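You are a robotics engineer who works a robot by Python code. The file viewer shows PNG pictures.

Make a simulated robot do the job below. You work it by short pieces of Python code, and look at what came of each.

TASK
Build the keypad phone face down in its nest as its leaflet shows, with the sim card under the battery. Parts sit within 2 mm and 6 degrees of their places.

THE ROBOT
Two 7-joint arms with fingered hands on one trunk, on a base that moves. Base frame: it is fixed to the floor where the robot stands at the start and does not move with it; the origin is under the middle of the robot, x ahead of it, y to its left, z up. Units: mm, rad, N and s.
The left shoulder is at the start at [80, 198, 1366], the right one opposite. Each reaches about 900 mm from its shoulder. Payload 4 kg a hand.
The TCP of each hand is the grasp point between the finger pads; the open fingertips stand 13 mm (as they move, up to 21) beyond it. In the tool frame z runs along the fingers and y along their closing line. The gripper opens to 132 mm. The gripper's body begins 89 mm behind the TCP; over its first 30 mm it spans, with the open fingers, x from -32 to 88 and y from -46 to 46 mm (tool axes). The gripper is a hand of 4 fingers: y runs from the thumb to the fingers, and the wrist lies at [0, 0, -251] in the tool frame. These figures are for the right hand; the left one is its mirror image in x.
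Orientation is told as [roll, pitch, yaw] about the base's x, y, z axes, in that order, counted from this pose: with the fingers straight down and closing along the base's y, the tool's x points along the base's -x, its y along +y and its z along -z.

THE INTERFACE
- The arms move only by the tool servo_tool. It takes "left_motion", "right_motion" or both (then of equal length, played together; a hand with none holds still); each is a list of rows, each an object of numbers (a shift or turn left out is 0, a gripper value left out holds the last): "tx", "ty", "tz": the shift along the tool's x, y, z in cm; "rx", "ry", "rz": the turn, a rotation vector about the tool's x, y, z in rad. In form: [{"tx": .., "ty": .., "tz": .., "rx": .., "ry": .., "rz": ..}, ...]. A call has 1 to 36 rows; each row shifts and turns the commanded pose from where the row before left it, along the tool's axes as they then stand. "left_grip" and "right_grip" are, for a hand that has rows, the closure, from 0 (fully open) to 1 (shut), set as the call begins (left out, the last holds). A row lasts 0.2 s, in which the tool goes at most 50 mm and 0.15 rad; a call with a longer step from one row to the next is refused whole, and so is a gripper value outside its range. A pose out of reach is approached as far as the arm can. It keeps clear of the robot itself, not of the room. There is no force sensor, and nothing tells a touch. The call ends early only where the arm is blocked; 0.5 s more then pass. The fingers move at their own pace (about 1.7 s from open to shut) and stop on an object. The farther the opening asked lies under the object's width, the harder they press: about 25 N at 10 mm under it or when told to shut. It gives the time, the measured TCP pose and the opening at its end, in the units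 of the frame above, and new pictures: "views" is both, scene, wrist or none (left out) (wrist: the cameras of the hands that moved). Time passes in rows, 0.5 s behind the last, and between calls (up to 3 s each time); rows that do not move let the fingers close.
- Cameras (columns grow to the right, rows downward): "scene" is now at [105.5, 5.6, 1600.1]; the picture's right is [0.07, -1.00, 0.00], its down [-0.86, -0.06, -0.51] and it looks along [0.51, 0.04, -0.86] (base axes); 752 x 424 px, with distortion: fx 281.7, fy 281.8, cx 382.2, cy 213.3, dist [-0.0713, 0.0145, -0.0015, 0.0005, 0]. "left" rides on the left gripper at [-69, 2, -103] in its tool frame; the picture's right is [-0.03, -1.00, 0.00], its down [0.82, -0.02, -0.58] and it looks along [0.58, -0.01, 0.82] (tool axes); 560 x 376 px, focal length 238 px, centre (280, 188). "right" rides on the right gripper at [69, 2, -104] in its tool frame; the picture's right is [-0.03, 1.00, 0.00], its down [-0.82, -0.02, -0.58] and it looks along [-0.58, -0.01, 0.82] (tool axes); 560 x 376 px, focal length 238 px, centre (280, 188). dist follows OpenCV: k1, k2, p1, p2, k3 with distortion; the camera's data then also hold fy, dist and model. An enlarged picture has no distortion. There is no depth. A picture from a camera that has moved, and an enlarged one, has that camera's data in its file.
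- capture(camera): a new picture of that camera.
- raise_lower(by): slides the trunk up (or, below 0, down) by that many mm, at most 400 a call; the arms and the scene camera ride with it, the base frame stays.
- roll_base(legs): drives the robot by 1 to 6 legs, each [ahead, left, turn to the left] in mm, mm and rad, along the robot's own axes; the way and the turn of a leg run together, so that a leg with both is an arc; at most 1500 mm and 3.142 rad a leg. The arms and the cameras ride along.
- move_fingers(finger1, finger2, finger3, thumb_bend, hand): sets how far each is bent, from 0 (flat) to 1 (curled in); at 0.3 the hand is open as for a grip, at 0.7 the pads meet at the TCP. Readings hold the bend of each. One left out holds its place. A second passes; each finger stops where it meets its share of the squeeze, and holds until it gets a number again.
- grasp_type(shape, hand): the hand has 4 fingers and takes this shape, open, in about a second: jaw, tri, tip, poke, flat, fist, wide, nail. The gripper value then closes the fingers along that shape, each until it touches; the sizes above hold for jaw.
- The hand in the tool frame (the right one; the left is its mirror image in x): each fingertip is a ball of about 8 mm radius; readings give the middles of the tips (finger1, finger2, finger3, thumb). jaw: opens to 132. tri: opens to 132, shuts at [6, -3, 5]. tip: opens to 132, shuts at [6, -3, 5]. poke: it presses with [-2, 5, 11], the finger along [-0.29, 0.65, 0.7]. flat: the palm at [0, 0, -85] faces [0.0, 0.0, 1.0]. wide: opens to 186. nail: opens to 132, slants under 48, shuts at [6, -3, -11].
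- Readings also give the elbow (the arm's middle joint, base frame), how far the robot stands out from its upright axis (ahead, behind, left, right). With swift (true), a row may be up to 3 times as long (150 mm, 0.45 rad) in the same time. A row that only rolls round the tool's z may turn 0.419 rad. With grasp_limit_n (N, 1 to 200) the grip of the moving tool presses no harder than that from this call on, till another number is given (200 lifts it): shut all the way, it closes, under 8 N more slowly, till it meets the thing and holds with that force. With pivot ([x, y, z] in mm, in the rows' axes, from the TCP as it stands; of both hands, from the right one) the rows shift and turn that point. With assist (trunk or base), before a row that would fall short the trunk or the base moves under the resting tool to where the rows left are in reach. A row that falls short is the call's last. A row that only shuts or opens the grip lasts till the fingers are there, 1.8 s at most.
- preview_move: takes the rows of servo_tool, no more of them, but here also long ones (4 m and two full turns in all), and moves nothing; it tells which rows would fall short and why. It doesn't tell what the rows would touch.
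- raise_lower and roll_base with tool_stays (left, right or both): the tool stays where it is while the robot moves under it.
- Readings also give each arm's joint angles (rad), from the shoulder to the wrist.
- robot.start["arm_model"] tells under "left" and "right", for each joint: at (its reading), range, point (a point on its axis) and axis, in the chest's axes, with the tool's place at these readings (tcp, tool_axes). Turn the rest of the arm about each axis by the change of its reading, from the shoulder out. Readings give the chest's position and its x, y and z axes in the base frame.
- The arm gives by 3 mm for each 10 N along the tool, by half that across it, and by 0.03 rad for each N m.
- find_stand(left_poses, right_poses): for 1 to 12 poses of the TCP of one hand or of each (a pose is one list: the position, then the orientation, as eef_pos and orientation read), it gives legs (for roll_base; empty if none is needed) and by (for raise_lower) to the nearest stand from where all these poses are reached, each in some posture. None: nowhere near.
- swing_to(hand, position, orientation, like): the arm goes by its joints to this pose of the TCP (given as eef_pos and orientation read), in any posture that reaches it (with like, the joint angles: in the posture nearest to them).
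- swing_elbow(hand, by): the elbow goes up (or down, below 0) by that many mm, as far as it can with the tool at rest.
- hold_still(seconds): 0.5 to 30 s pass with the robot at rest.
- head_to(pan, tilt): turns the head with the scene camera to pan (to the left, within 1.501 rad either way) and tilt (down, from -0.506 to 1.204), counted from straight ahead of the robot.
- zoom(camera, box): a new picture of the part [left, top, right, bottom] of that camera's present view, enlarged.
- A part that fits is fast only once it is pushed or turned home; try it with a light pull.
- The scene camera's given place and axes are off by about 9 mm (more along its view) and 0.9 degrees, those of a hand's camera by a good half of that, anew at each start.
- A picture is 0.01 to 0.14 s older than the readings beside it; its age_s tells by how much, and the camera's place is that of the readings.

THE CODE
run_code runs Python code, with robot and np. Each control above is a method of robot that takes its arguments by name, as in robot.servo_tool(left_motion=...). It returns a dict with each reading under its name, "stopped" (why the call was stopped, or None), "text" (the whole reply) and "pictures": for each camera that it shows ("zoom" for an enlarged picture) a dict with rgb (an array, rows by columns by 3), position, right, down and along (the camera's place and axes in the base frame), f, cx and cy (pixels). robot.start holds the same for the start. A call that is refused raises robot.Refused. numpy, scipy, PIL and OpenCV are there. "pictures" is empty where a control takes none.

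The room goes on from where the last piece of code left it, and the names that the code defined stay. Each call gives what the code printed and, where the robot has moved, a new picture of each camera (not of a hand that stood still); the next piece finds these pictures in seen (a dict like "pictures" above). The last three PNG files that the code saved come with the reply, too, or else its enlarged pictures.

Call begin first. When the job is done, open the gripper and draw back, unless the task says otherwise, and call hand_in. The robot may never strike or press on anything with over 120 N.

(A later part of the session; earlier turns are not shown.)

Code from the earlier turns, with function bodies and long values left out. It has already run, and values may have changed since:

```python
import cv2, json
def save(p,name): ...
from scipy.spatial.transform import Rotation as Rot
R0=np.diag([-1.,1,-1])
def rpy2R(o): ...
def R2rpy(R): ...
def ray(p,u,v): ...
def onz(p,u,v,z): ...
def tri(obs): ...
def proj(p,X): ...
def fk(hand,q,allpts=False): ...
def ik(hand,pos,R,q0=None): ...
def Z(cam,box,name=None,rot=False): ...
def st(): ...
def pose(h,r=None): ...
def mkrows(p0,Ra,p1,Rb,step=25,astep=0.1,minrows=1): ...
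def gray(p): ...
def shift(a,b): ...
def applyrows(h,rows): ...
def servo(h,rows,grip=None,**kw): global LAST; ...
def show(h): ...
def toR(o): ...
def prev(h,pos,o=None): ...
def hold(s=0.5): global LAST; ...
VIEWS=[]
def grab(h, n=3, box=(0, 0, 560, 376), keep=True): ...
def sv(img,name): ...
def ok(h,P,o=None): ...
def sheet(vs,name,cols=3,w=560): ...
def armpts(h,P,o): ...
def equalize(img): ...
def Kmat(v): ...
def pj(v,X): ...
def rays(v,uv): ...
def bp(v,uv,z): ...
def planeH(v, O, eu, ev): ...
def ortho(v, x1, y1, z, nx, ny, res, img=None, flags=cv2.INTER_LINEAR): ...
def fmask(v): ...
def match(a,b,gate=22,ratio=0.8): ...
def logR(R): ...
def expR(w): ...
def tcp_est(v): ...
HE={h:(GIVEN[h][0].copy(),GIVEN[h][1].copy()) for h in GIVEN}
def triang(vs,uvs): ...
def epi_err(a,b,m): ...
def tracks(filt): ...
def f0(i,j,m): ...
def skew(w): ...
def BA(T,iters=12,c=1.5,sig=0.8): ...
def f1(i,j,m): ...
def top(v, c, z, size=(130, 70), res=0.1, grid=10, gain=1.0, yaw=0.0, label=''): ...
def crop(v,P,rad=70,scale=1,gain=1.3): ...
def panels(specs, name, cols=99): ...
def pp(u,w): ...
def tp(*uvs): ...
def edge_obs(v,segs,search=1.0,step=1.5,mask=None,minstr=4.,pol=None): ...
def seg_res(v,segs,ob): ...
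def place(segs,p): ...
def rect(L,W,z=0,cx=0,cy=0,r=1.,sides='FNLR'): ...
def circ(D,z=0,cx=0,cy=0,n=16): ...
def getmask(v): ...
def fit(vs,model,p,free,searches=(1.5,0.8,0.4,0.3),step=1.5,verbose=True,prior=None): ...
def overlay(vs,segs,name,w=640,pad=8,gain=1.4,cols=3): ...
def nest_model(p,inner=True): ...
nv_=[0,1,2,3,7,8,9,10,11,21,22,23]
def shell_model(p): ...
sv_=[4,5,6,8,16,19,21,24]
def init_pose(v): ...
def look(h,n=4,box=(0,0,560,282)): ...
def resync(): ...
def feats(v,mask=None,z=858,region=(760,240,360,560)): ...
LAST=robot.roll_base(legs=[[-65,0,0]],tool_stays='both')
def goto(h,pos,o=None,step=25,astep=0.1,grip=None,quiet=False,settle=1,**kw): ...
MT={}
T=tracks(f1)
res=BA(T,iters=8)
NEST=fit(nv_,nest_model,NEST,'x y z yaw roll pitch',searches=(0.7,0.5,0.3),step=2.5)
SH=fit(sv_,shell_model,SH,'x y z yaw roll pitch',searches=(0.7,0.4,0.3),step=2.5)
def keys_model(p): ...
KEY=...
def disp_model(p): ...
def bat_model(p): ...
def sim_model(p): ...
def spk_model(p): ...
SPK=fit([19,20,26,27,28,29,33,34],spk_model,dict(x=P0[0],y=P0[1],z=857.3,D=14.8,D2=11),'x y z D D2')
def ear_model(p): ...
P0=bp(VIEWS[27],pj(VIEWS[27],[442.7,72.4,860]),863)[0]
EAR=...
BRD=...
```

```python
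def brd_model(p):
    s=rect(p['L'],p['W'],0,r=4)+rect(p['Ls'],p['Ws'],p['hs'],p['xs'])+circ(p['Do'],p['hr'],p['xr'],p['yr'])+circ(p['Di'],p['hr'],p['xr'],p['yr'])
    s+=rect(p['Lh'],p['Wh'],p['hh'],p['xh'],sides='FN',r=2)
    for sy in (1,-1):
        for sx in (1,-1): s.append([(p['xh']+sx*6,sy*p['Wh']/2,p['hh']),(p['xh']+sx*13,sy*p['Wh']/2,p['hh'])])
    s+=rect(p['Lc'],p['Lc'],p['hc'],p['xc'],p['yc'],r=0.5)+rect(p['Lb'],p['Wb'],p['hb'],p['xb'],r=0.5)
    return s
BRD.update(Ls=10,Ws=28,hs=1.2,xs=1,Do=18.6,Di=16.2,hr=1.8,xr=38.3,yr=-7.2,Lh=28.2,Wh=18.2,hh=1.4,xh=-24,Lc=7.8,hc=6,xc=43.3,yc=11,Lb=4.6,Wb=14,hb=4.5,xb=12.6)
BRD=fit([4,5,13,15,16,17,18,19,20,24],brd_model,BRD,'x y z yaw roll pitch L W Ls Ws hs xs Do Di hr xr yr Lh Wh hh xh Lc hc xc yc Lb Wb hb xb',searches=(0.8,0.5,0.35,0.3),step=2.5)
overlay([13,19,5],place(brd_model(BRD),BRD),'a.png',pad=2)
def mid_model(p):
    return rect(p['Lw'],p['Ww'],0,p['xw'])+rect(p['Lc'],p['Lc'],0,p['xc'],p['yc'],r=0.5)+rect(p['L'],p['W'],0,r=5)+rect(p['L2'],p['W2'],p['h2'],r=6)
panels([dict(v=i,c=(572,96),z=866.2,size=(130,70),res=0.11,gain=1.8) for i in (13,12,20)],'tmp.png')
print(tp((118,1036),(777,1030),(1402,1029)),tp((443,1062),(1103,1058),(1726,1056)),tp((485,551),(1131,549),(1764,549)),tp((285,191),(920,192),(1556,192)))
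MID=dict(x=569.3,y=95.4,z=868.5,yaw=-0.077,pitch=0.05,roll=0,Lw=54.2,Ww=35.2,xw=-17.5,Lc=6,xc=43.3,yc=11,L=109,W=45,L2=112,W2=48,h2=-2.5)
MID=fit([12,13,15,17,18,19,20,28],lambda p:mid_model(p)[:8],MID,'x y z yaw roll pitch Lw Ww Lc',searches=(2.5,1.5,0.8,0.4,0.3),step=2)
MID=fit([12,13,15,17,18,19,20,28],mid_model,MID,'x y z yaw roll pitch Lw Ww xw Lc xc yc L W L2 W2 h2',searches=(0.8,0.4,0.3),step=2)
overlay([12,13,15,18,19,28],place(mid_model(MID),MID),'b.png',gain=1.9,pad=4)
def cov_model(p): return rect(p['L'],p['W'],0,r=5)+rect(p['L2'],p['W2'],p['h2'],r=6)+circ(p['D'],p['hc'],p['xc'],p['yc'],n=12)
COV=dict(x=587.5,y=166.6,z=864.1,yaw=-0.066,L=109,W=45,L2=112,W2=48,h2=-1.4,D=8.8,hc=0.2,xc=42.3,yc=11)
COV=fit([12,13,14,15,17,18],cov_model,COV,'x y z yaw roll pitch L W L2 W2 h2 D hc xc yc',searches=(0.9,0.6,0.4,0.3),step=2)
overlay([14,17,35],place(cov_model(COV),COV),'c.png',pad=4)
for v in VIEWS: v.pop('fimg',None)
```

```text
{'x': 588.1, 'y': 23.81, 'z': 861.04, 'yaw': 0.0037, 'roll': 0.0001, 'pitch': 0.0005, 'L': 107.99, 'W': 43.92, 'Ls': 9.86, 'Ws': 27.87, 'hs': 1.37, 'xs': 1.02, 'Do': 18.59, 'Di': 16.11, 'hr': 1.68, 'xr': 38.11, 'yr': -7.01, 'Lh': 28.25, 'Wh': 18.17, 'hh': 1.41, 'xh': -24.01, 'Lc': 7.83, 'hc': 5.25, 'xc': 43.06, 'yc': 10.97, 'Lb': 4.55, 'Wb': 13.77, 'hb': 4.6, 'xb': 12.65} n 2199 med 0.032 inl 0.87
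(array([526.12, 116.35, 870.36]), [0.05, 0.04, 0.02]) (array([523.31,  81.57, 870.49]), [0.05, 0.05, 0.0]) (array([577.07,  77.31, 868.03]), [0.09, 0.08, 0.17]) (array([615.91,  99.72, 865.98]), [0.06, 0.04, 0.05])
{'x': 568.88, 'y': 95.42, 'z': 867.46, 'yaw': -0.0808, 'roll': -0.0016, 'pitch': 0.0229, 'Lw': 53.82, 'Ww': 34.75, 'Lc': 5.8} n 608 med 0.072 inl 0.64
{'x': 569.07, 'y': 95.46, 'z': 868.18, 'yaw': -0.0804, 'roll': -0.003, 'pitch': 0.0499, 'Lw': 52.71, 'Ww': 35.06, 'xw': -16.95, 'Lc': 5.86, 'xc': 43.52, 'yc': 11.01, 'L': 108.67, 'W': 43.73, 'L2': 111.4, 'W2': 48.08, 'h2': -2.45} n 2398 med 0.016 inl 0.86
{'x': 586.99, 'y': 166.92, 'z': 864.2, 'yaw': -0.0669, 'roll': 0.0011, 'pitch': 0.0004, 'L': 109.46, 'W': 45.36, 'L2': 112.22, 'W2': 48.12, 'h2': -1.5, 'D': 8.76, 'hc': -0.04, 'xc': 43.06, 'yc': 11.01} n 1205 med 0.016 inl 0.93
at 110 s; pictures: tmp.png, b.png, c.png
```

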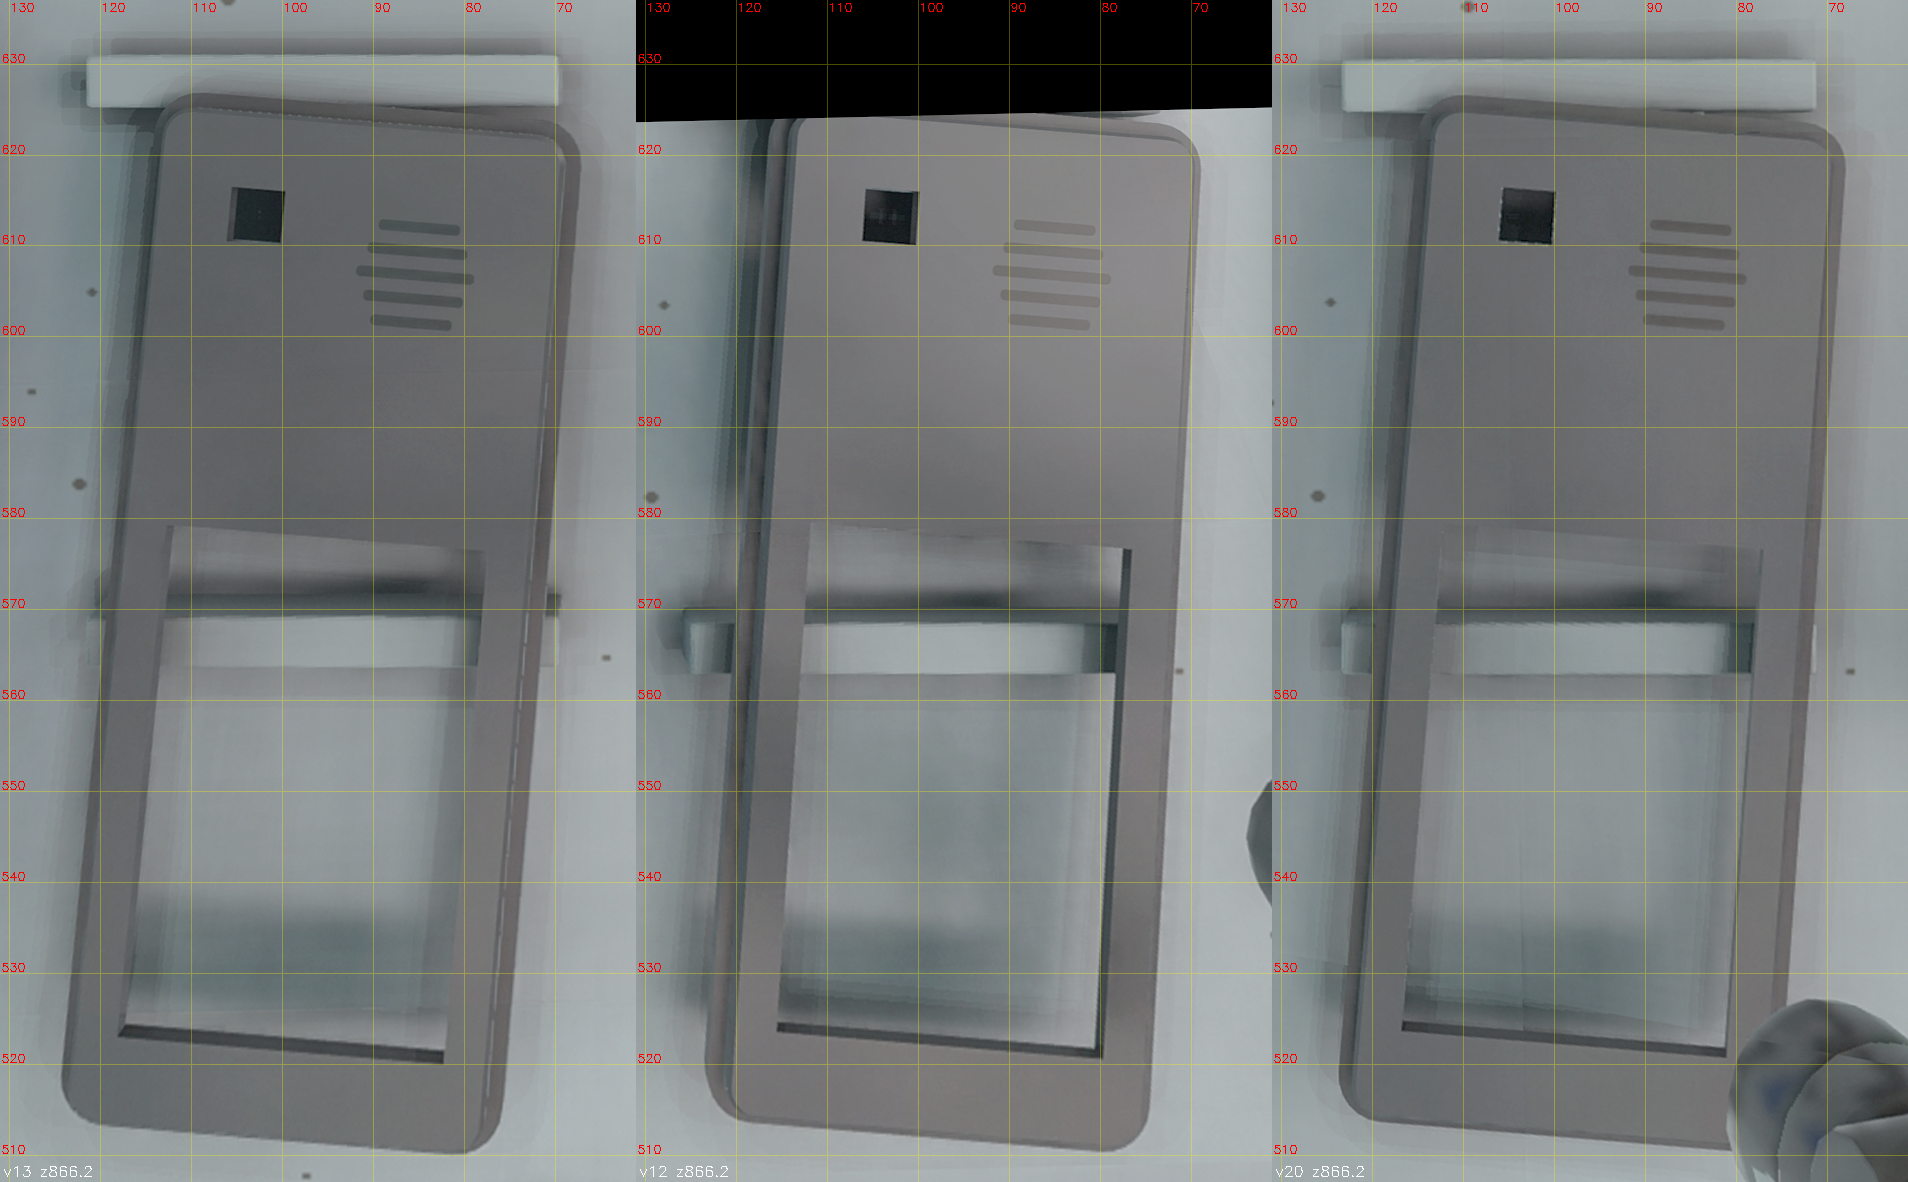

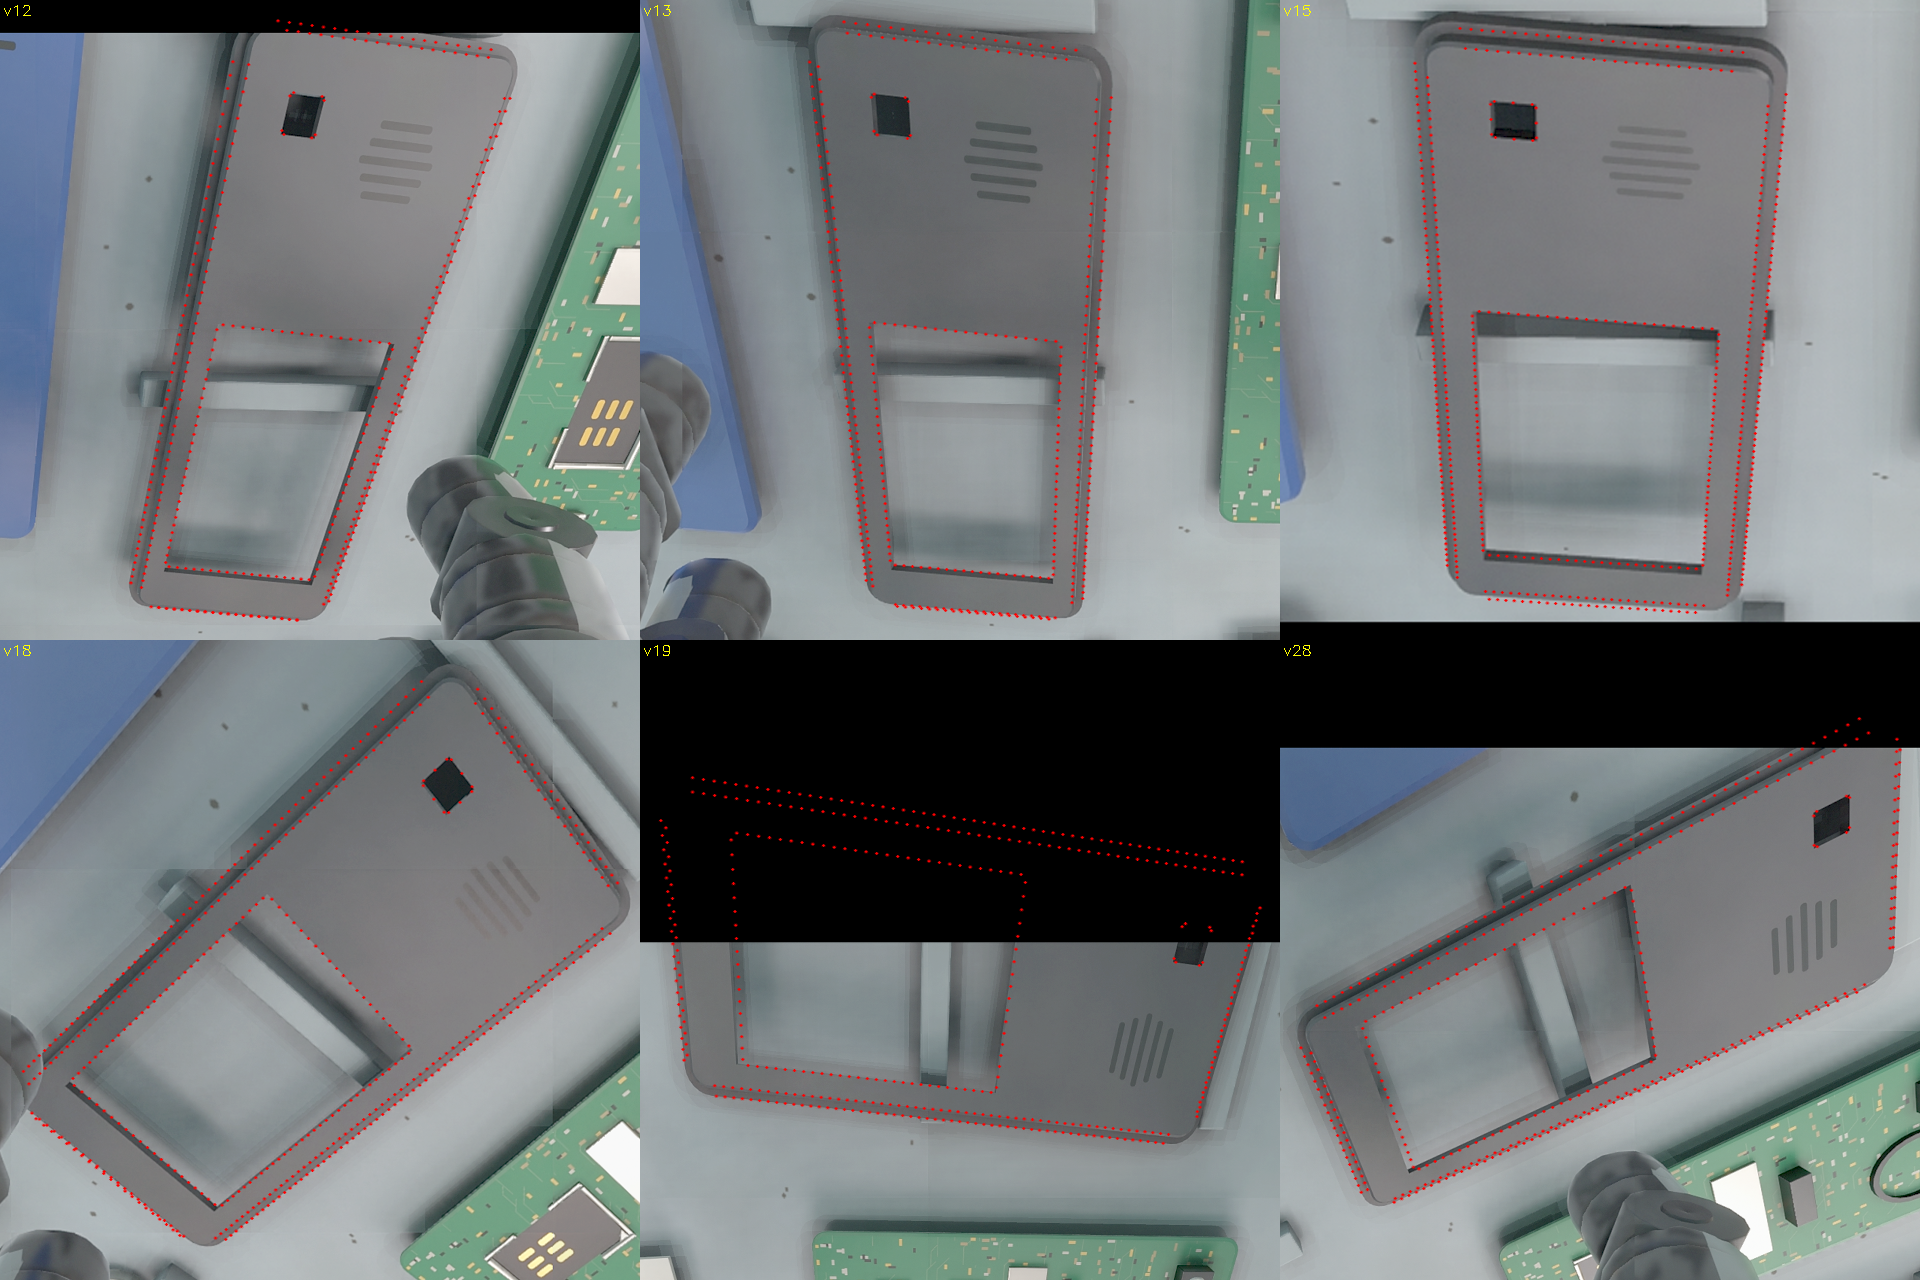

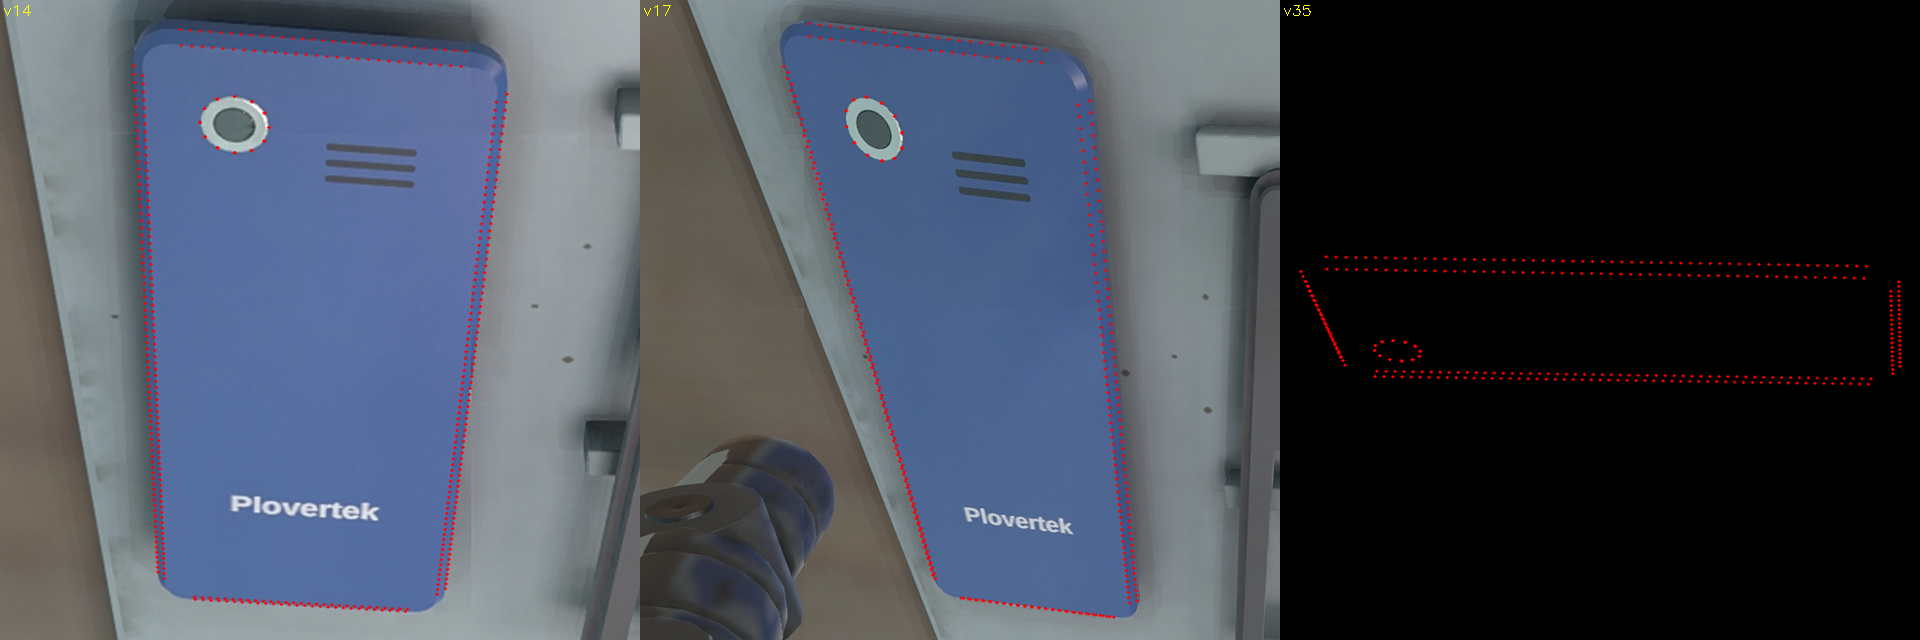

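```python
goto('right',[500,-150,950],[0,0,0])
def shape(h,s):
    global LAST
    LAST=robot.grasp_type(shape=s,hand=h); return LAST
def grip(h,g,n=1,**kw):
    servo(h,[dict(tx=0.)]*n,grip=g,**kw); return LAST
def tips(h): return np.array(LAST[h+'_fingertips'])
ims=[]
for s in ('jaw','tri','tip','nail'):
    shape('right',s)
    for g in (0.4,0.55,0.65,0.75,0.85,0.95):
        grip('right',g); hold()
        print(s,g,LAST['right_width'],LAST['right_fingertips'])
        if g in (0.55,0.65,0.85): ims.append(robot.capture(camera='right')['pictures']['right']['rgb'])
sv(np.vstack([np.hstack(ims[i:i+3]) for i in range(0,12,3)]),'a.png')
```

```text
right [ 501.  -148.   951.7] [ 0.001  0.006 -0.001] w 131.9 | read-cmd [1.  2.  1.7] [ 0.001  0.006 -0.001]
jaw 0.4 77.6 [[18.0, 46.5, 5.0], [-18.0, 46.9, 4.5], [-18.5, -46.9, 5.1], [18.5, -47.7, 5.5]]
jaw 0.55 59.7 [[17.8, 38.5, 5.0], [-18.0, 38.1, 4.3], [-18.4, -38.0, 6.4], [18.0, -37.5, 4.8]]
jaw 0.65 44.6 [[17.8, 30.8, 5.4], [-17.6, 30.2, 5.1], [-18.1, -30.6, 4.2], [18.0, -31.9, 6.4]]
jaw 0.75 32.3 [[17.2, 24.1, 4.5], [-17.8, 24.1, 4.8], [-18.4, -24.0, 4.5], [17.7, -25.0, 5.4]]
jaw 0.85 19.4 [[18.3, 16.1, 5.3], [-17.9, 17.0, 4.3], [-17.0, -18.5, 6.1], [17.6, -18.3, 5.6]]
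jaw 0.95 6.3 [[17.9, 11.1, 5.0], [-18.2, 11.4, 5.1], [-17.7, -11.9, 4.6], [18.0, -9.8, 5.0]]
tri 0.4 79.2 [[17.7, 46.7, 4.8], [-17.3, 46.3, 5.1], [-17.8, -48.0, 6.1], [18.5, -48.0, 4.4]]
tri 0.55 59.3 [[18.2, 37.6, 5.4], [-17.6, 36.4, 4.9], [-18.4, -37.9, 4.7], [17.4, -38.3, 4.3]]
tri 0.65 45.1 [[18.7, 30.8, 6.3], [-18.2, 31.4, 5.2], [-18.1, -31.0, 5.1], [17.9, -31.7, 5.9]]
tri 0.75 33.1 [[18.5, 23.6, 5.2], [-17.7, 23.9, 4.9], [-18.6, -23.0, 5.8], [18.3, -24.2, 4.3]]
tri 0.85 19.7 [[18.1, 17.3, 5.3], [-17.8, 17.6, 5.3], [-17.7, -17.6, 4.6], [18.0, -17.6, 4.8]]
tri 0.95 4.8 [[17.6, 11.8, 4.4], [-18.0, 10.3, 4.7], [-17.5, -11.1, 5.0], [17.7, -11.1, 5.7]]
tip 0.4 79.9 [[17.8, 47.3, 4.4], [-18.1, 49.0, 5.1], [-16.9, -47.1, 5.5], [18.3, -47.9, 5.3]]
tip 0.55 59.2 [[17.8, 36.4, 4.9], [-18.1, 37.8, 4.8], [-17.5, -37.1, 5.4], [18.1, -38.4, 5.5]]
tip 0.65 46.6 [[18.0, 31.0, 5.2], [-18.6, 30.7, 5.3], [-18.0, -30.4, 6.3], [17.8, -30.6, 5.5]]
tip 0.75 31.2 [[17.4, 23.7, 4.7], [-17.5, 24.2, 4.9], [-17.8, -23.4, 4.5], [18.3, -25.3, 6.1]]
tip 0.85 18.4 [[18.5, 16.9, 4.9], [-17.5, 18.3, 4.9], [-18.2, -16.2, 4.7], [17.2, -16.9, 5.4]]
tip 0.95 6.8 [[18.5, 11.4, 4.7], [-18.3, 11.8, 5.2], [-18.3, -10.6, 5.2], [17.4, -11.0, 5.0]]
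nail 0.4 79.9 [[17.7, 47.3, 6.2], [-18.2, 47.3, 5.1], [-18.5, -46.3, 5.8], [17.6, -47.5, 5.3]]
nail 0.55 59.2 [[18.0, 38.8, -3.8], [-17.7, 38.0, -2.7], [-17.8, -37.3, -3.6], [18.3, -38.1, -2.8]]
nail 0.65 47.9 [[17.4, 31.1, -11.3], [-18.7, 30.9, -11.1], [-18.4, -30.5, -10.7], [17.8, -31.0, -10.8]]
nail 0.75 32.4 [[18.7, 24.3, -10.1], [-17.5, 24.2, -11.2], [-18.1, -25.3, -10.8], [18.5, -23.8, -10.6]]
nail 0.85 18.2 [[17.6, 17.5, -10.3], [-18.0, 17.3, -11.4], [-18.1, -16.9, -10.7], [18.5, -17.4, -10.3]]
nail 0.95 6.9 [[18.0, 11.4, -11.1], [-18.6, 10.8, -11.0], [-17.7, -11.1, -11.0], [17.4, -12.6, -10.9]]
at 160 s; pictures: scene, right, a.png
```

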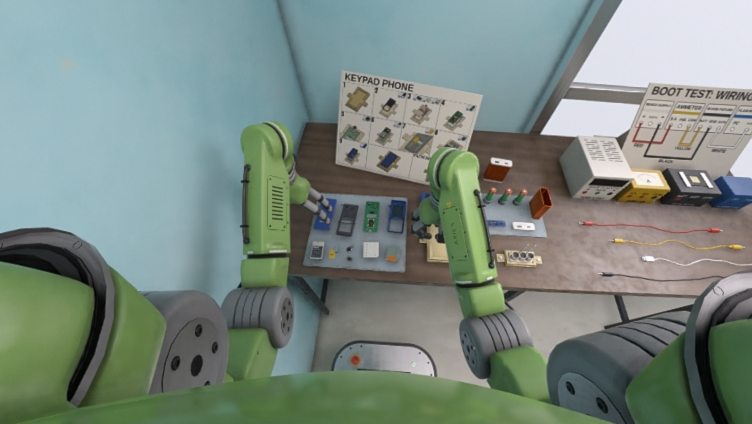

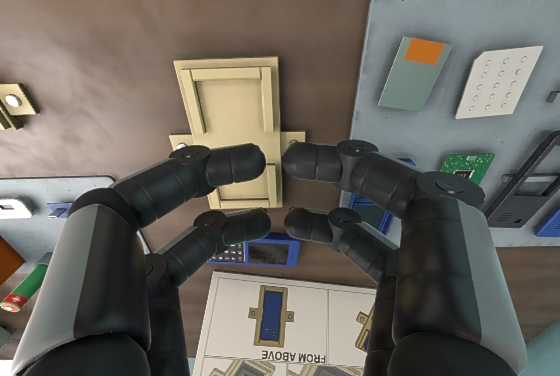

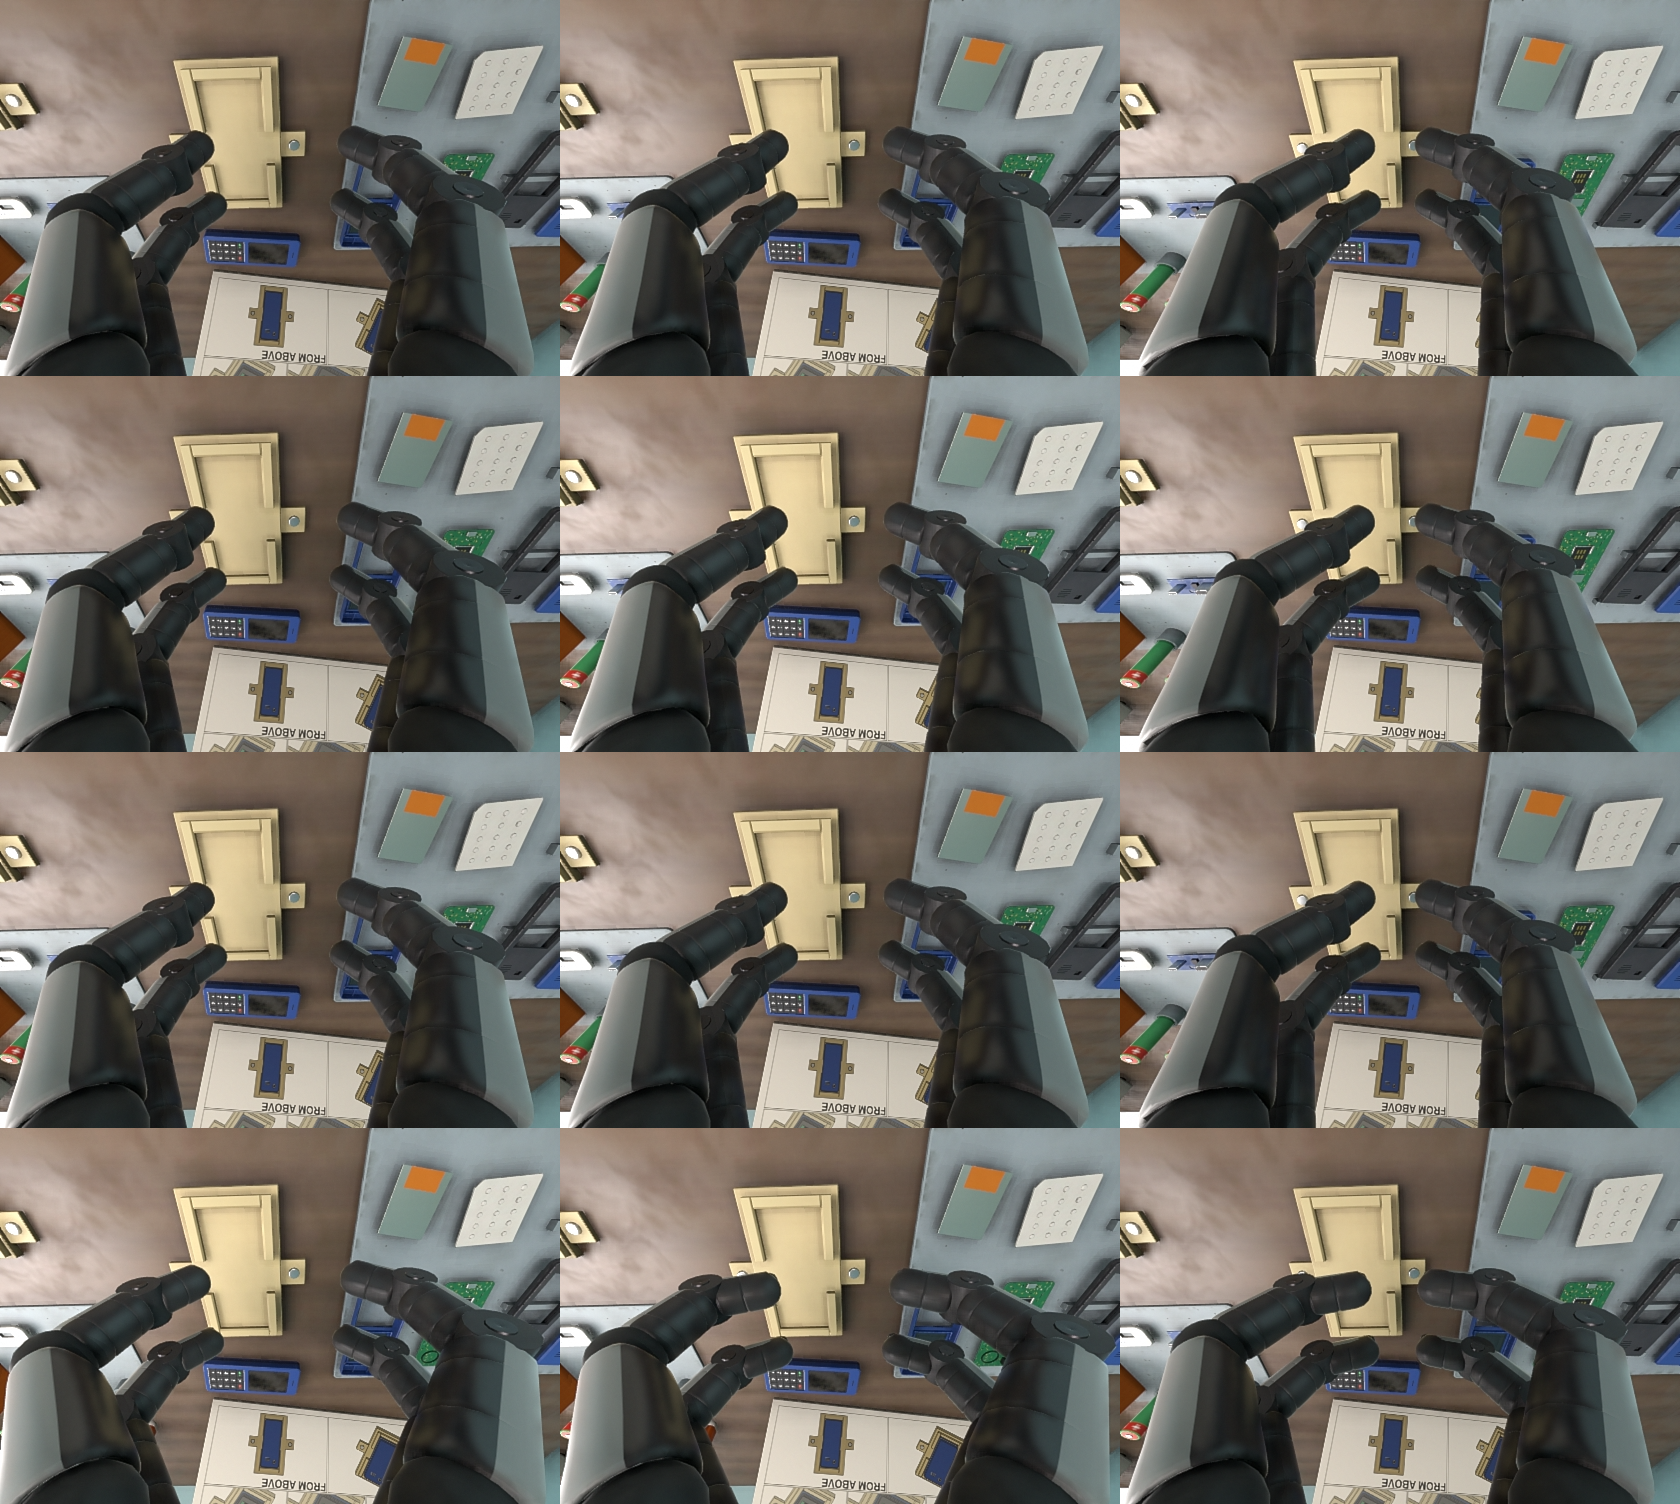

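```python
def Rb(*seq):
    # base-axis rotations applied in order, e.g. Rb(('z',1.57),('x',-0.4))
    R=R0.copy()
    for ax,a in seq: R=Rot.from_euler(ax,a).as_matrix()@R
    return R
grip('right',0.85)
goto('right',[520,-110,990],[0,0,1.57])
goto('left',[520,80,950],Rb(('z',1.57)))
goto('left',[520,20,935],Rb(('z',1.57),('x',-0.45))); hold(); print(LAST['stands out'])
def zoomat(h,P,n=6,tiles=(1,1),keep=False):
    v0=dict(h=h); p=robot.capture(camera=h)['pictures'][h]
    pos,R=pose(h); t,Rh=HE[h]; v0.update(R=R@Rh,t=pos+R@t,K=np.array([237.9,280,188])); u=pj(v0,np.array(P,float))[0]
    tw,th=560/n,376/n
    if n==6: n=5; tw,th=112,75.2
    x0=round(min(max(u[0]-tiles[0]*tw/2,0),560-tiles[0]*tw)); y0=round(min(max(u[1]-tiles[1]*th/2,0),376-tiles[1]*th-0.5))
    v=grab(h,n,(x0,y0,x0+tiles[0]*tw,y0+tiles[1]*th),keep=keep); v['img']=equalize(v['img']); init_pose(v); return v
def tcpw(h,q): p,R=pose(h); return p+R@np.array(q,float)
vN=zoomat('left',tcpw('right',[-18,0,-15]),6,(1,1))
def gam(im,g=1.8): return (255*(im/255.)**(1/g)).astype(np.uint8)
vO=zoomat('right',tcpw('right',[18,0,-10]),6,(1,1))
shape('right','jaw'); grip('right',0.85); hold()
vJ=zoomat('left',tcpw('right',[-18,0,-5]),6,(1,1)); vP=zoomat('right',tcpw('right',[18,0,5]),6,(1,1))
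sv(cv2.resize(gam(np.vstack([np.hstack([vN['img'],vO['img']]),np.hstack([vJ['img'],vP['img']])])),None,fx=1.5,fy=1.5,interpolation=cv2.INTER_CUBIC),'a.png')
```

```text
right [ 520.1 -108.4  991.1] [0.003 0.005 1.575] w 19.9 | read-cmd [0.1 1.6 1.1] [-0.005  0.003  0.005]
left [518.6  80.  950.1] [ 0.003 -0.004  1.576] w 131.9 | read-cmd [-1.4  0.   0.1] [0.004 0.003 0.006]
left [520.7  20.7 933.3] [0.    0.452 1.566] w 131.9 | read-cmd [ 0.7  0.7 -1.7] [-0.002  0.    -0.004]
[539.0, 275.0, 275.0, 287.0]
at 174 s; pictures: scene, right, left, a.png
```

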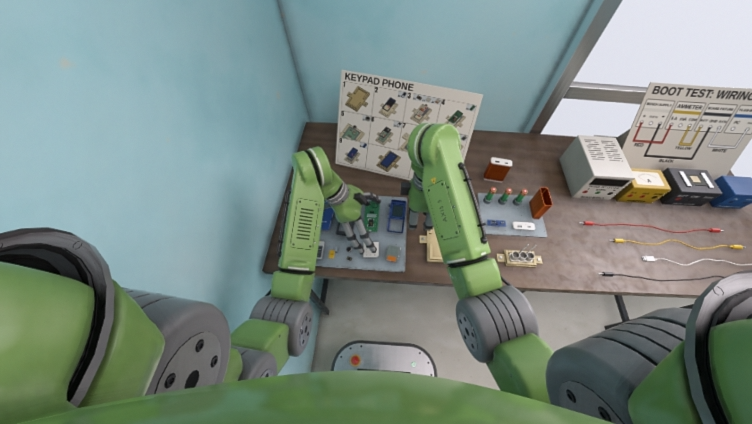

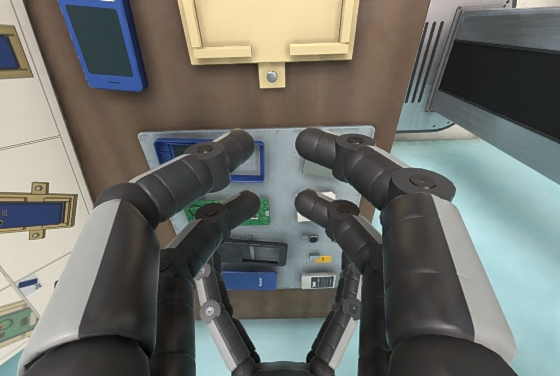

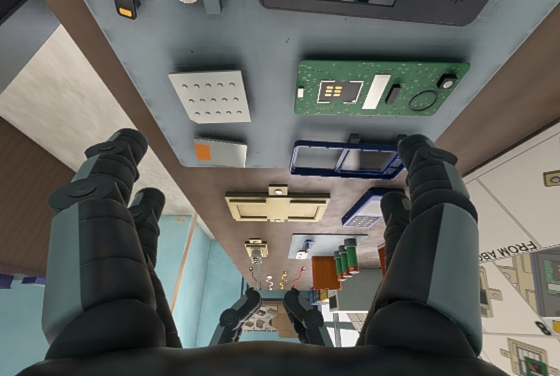

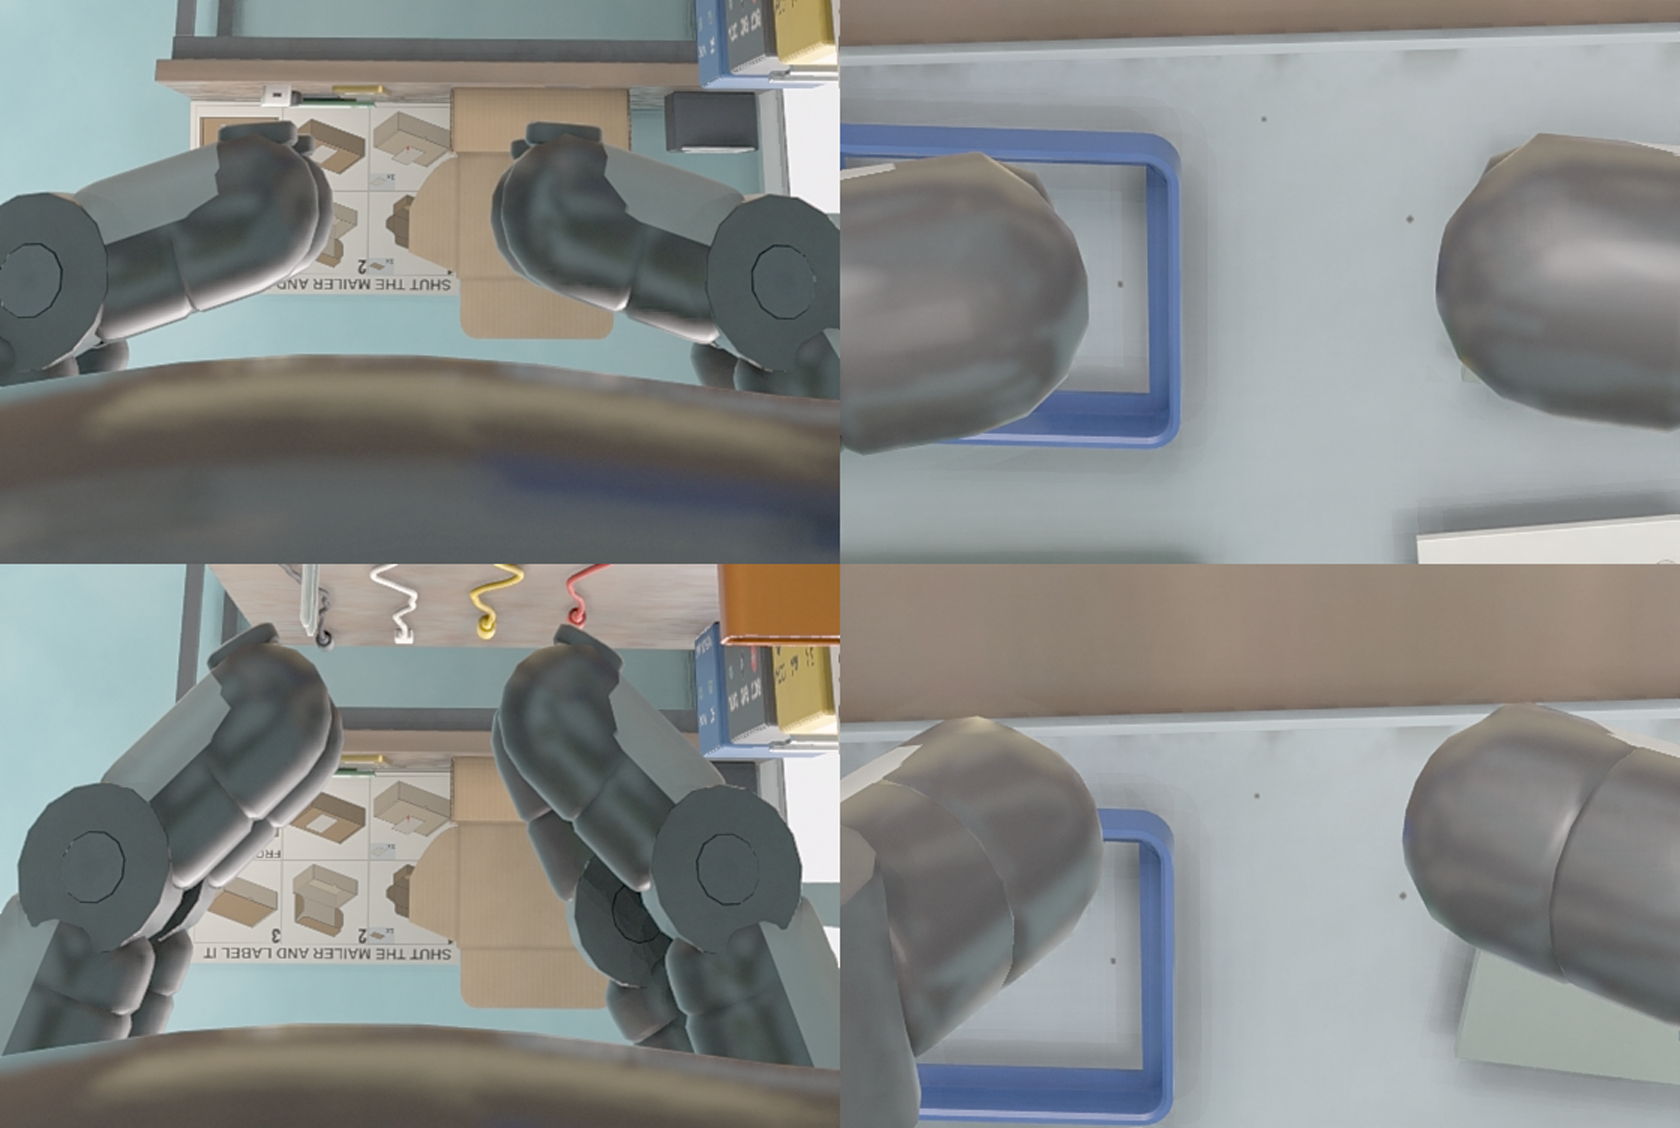

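```python
def planeview(v,O,ea,eb,ra,rb,res=0.06,grid=5,gain=1.8):
    # picture of the plane O + a*ea (to the right) + b*eb (down)
    O=np.array(O,float); H=planeH(v,O+ra[0]*ea+rb[0]*eb,res*ea,res*eb)
    o=cv2.warpPerspective(v['img'],H,(int((ra[1]-ra[0])/res),int((rb[1]-rb[0])/res)),flags=cv2.INTER_CUBIC|cv2.WARP_INVERSE_MAP); o=np.ascontiguousarray(gam(o,gain)); ov=o.copy()
    for a in np.arange(np.ceil(ra[0]/grid)*grid,ra[1],grid):
        i=int(round((a-ra[0])/res)); cv2.line(ov,(i,0),(i,o.shape[0]),(255,255,0),1)
        for q in (o,ov): cv2.putText(q,'%g'%a,(i+1,11),0,0.4,(255,0,0),1)
    for b in np.arange(np.ceil(rb[0]/grid)*grid,rb[1],grid):
        j=int(round((b-rb[0])/res)); cv2.line(ov,(0,j),(o.shape[1],j),(255,255,0),1)
        for q in (o,ov): cv2.putText(q,'%g'%b,(1,j-2),0,0.4,(255,0,0),1)
    return cv2.addWeighted(o,0.6,ov,0.4,0)
pR,RR=tcp_est(vP); print(vN['t'],pR)
a=planeview(vN,pR+RR@[-18,0,0],RR[:,1],RR[:,2],(-45,45),(-25,5)); b=planeview(vJ,pR+RR@[-18,0,0],RR[:,1],RR[:,2],(-45,45),(-12,20))
shape('right','nail'); grip('right',0.85)
goto('right',[520,-110,990],[0,0,0.5]); hold()
vS=zoomat('left',tcpw('right',[0,0,-10]),6,(1,1))
sv(np.vstack([a,b]),'a.png'); sv(cv2.resize(gam(vS['img'][::-1,::-1]),None,fx=2.5,fy=2.5,interpolation=cv2.INTER_CUBIC),'b.png')
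```

```text
[522.045 132.531 999.97 ] [ 519.807 -108.352  990.741]
right [ 520.2 -109.2  990.4] [0.001 0.006 0.499] w 18.5 | read-cmd [0.2 0.8 0.4] [-0.002  0.006 -0.001]
at 181 s; pictures: scene, right, a.png, b.png
```

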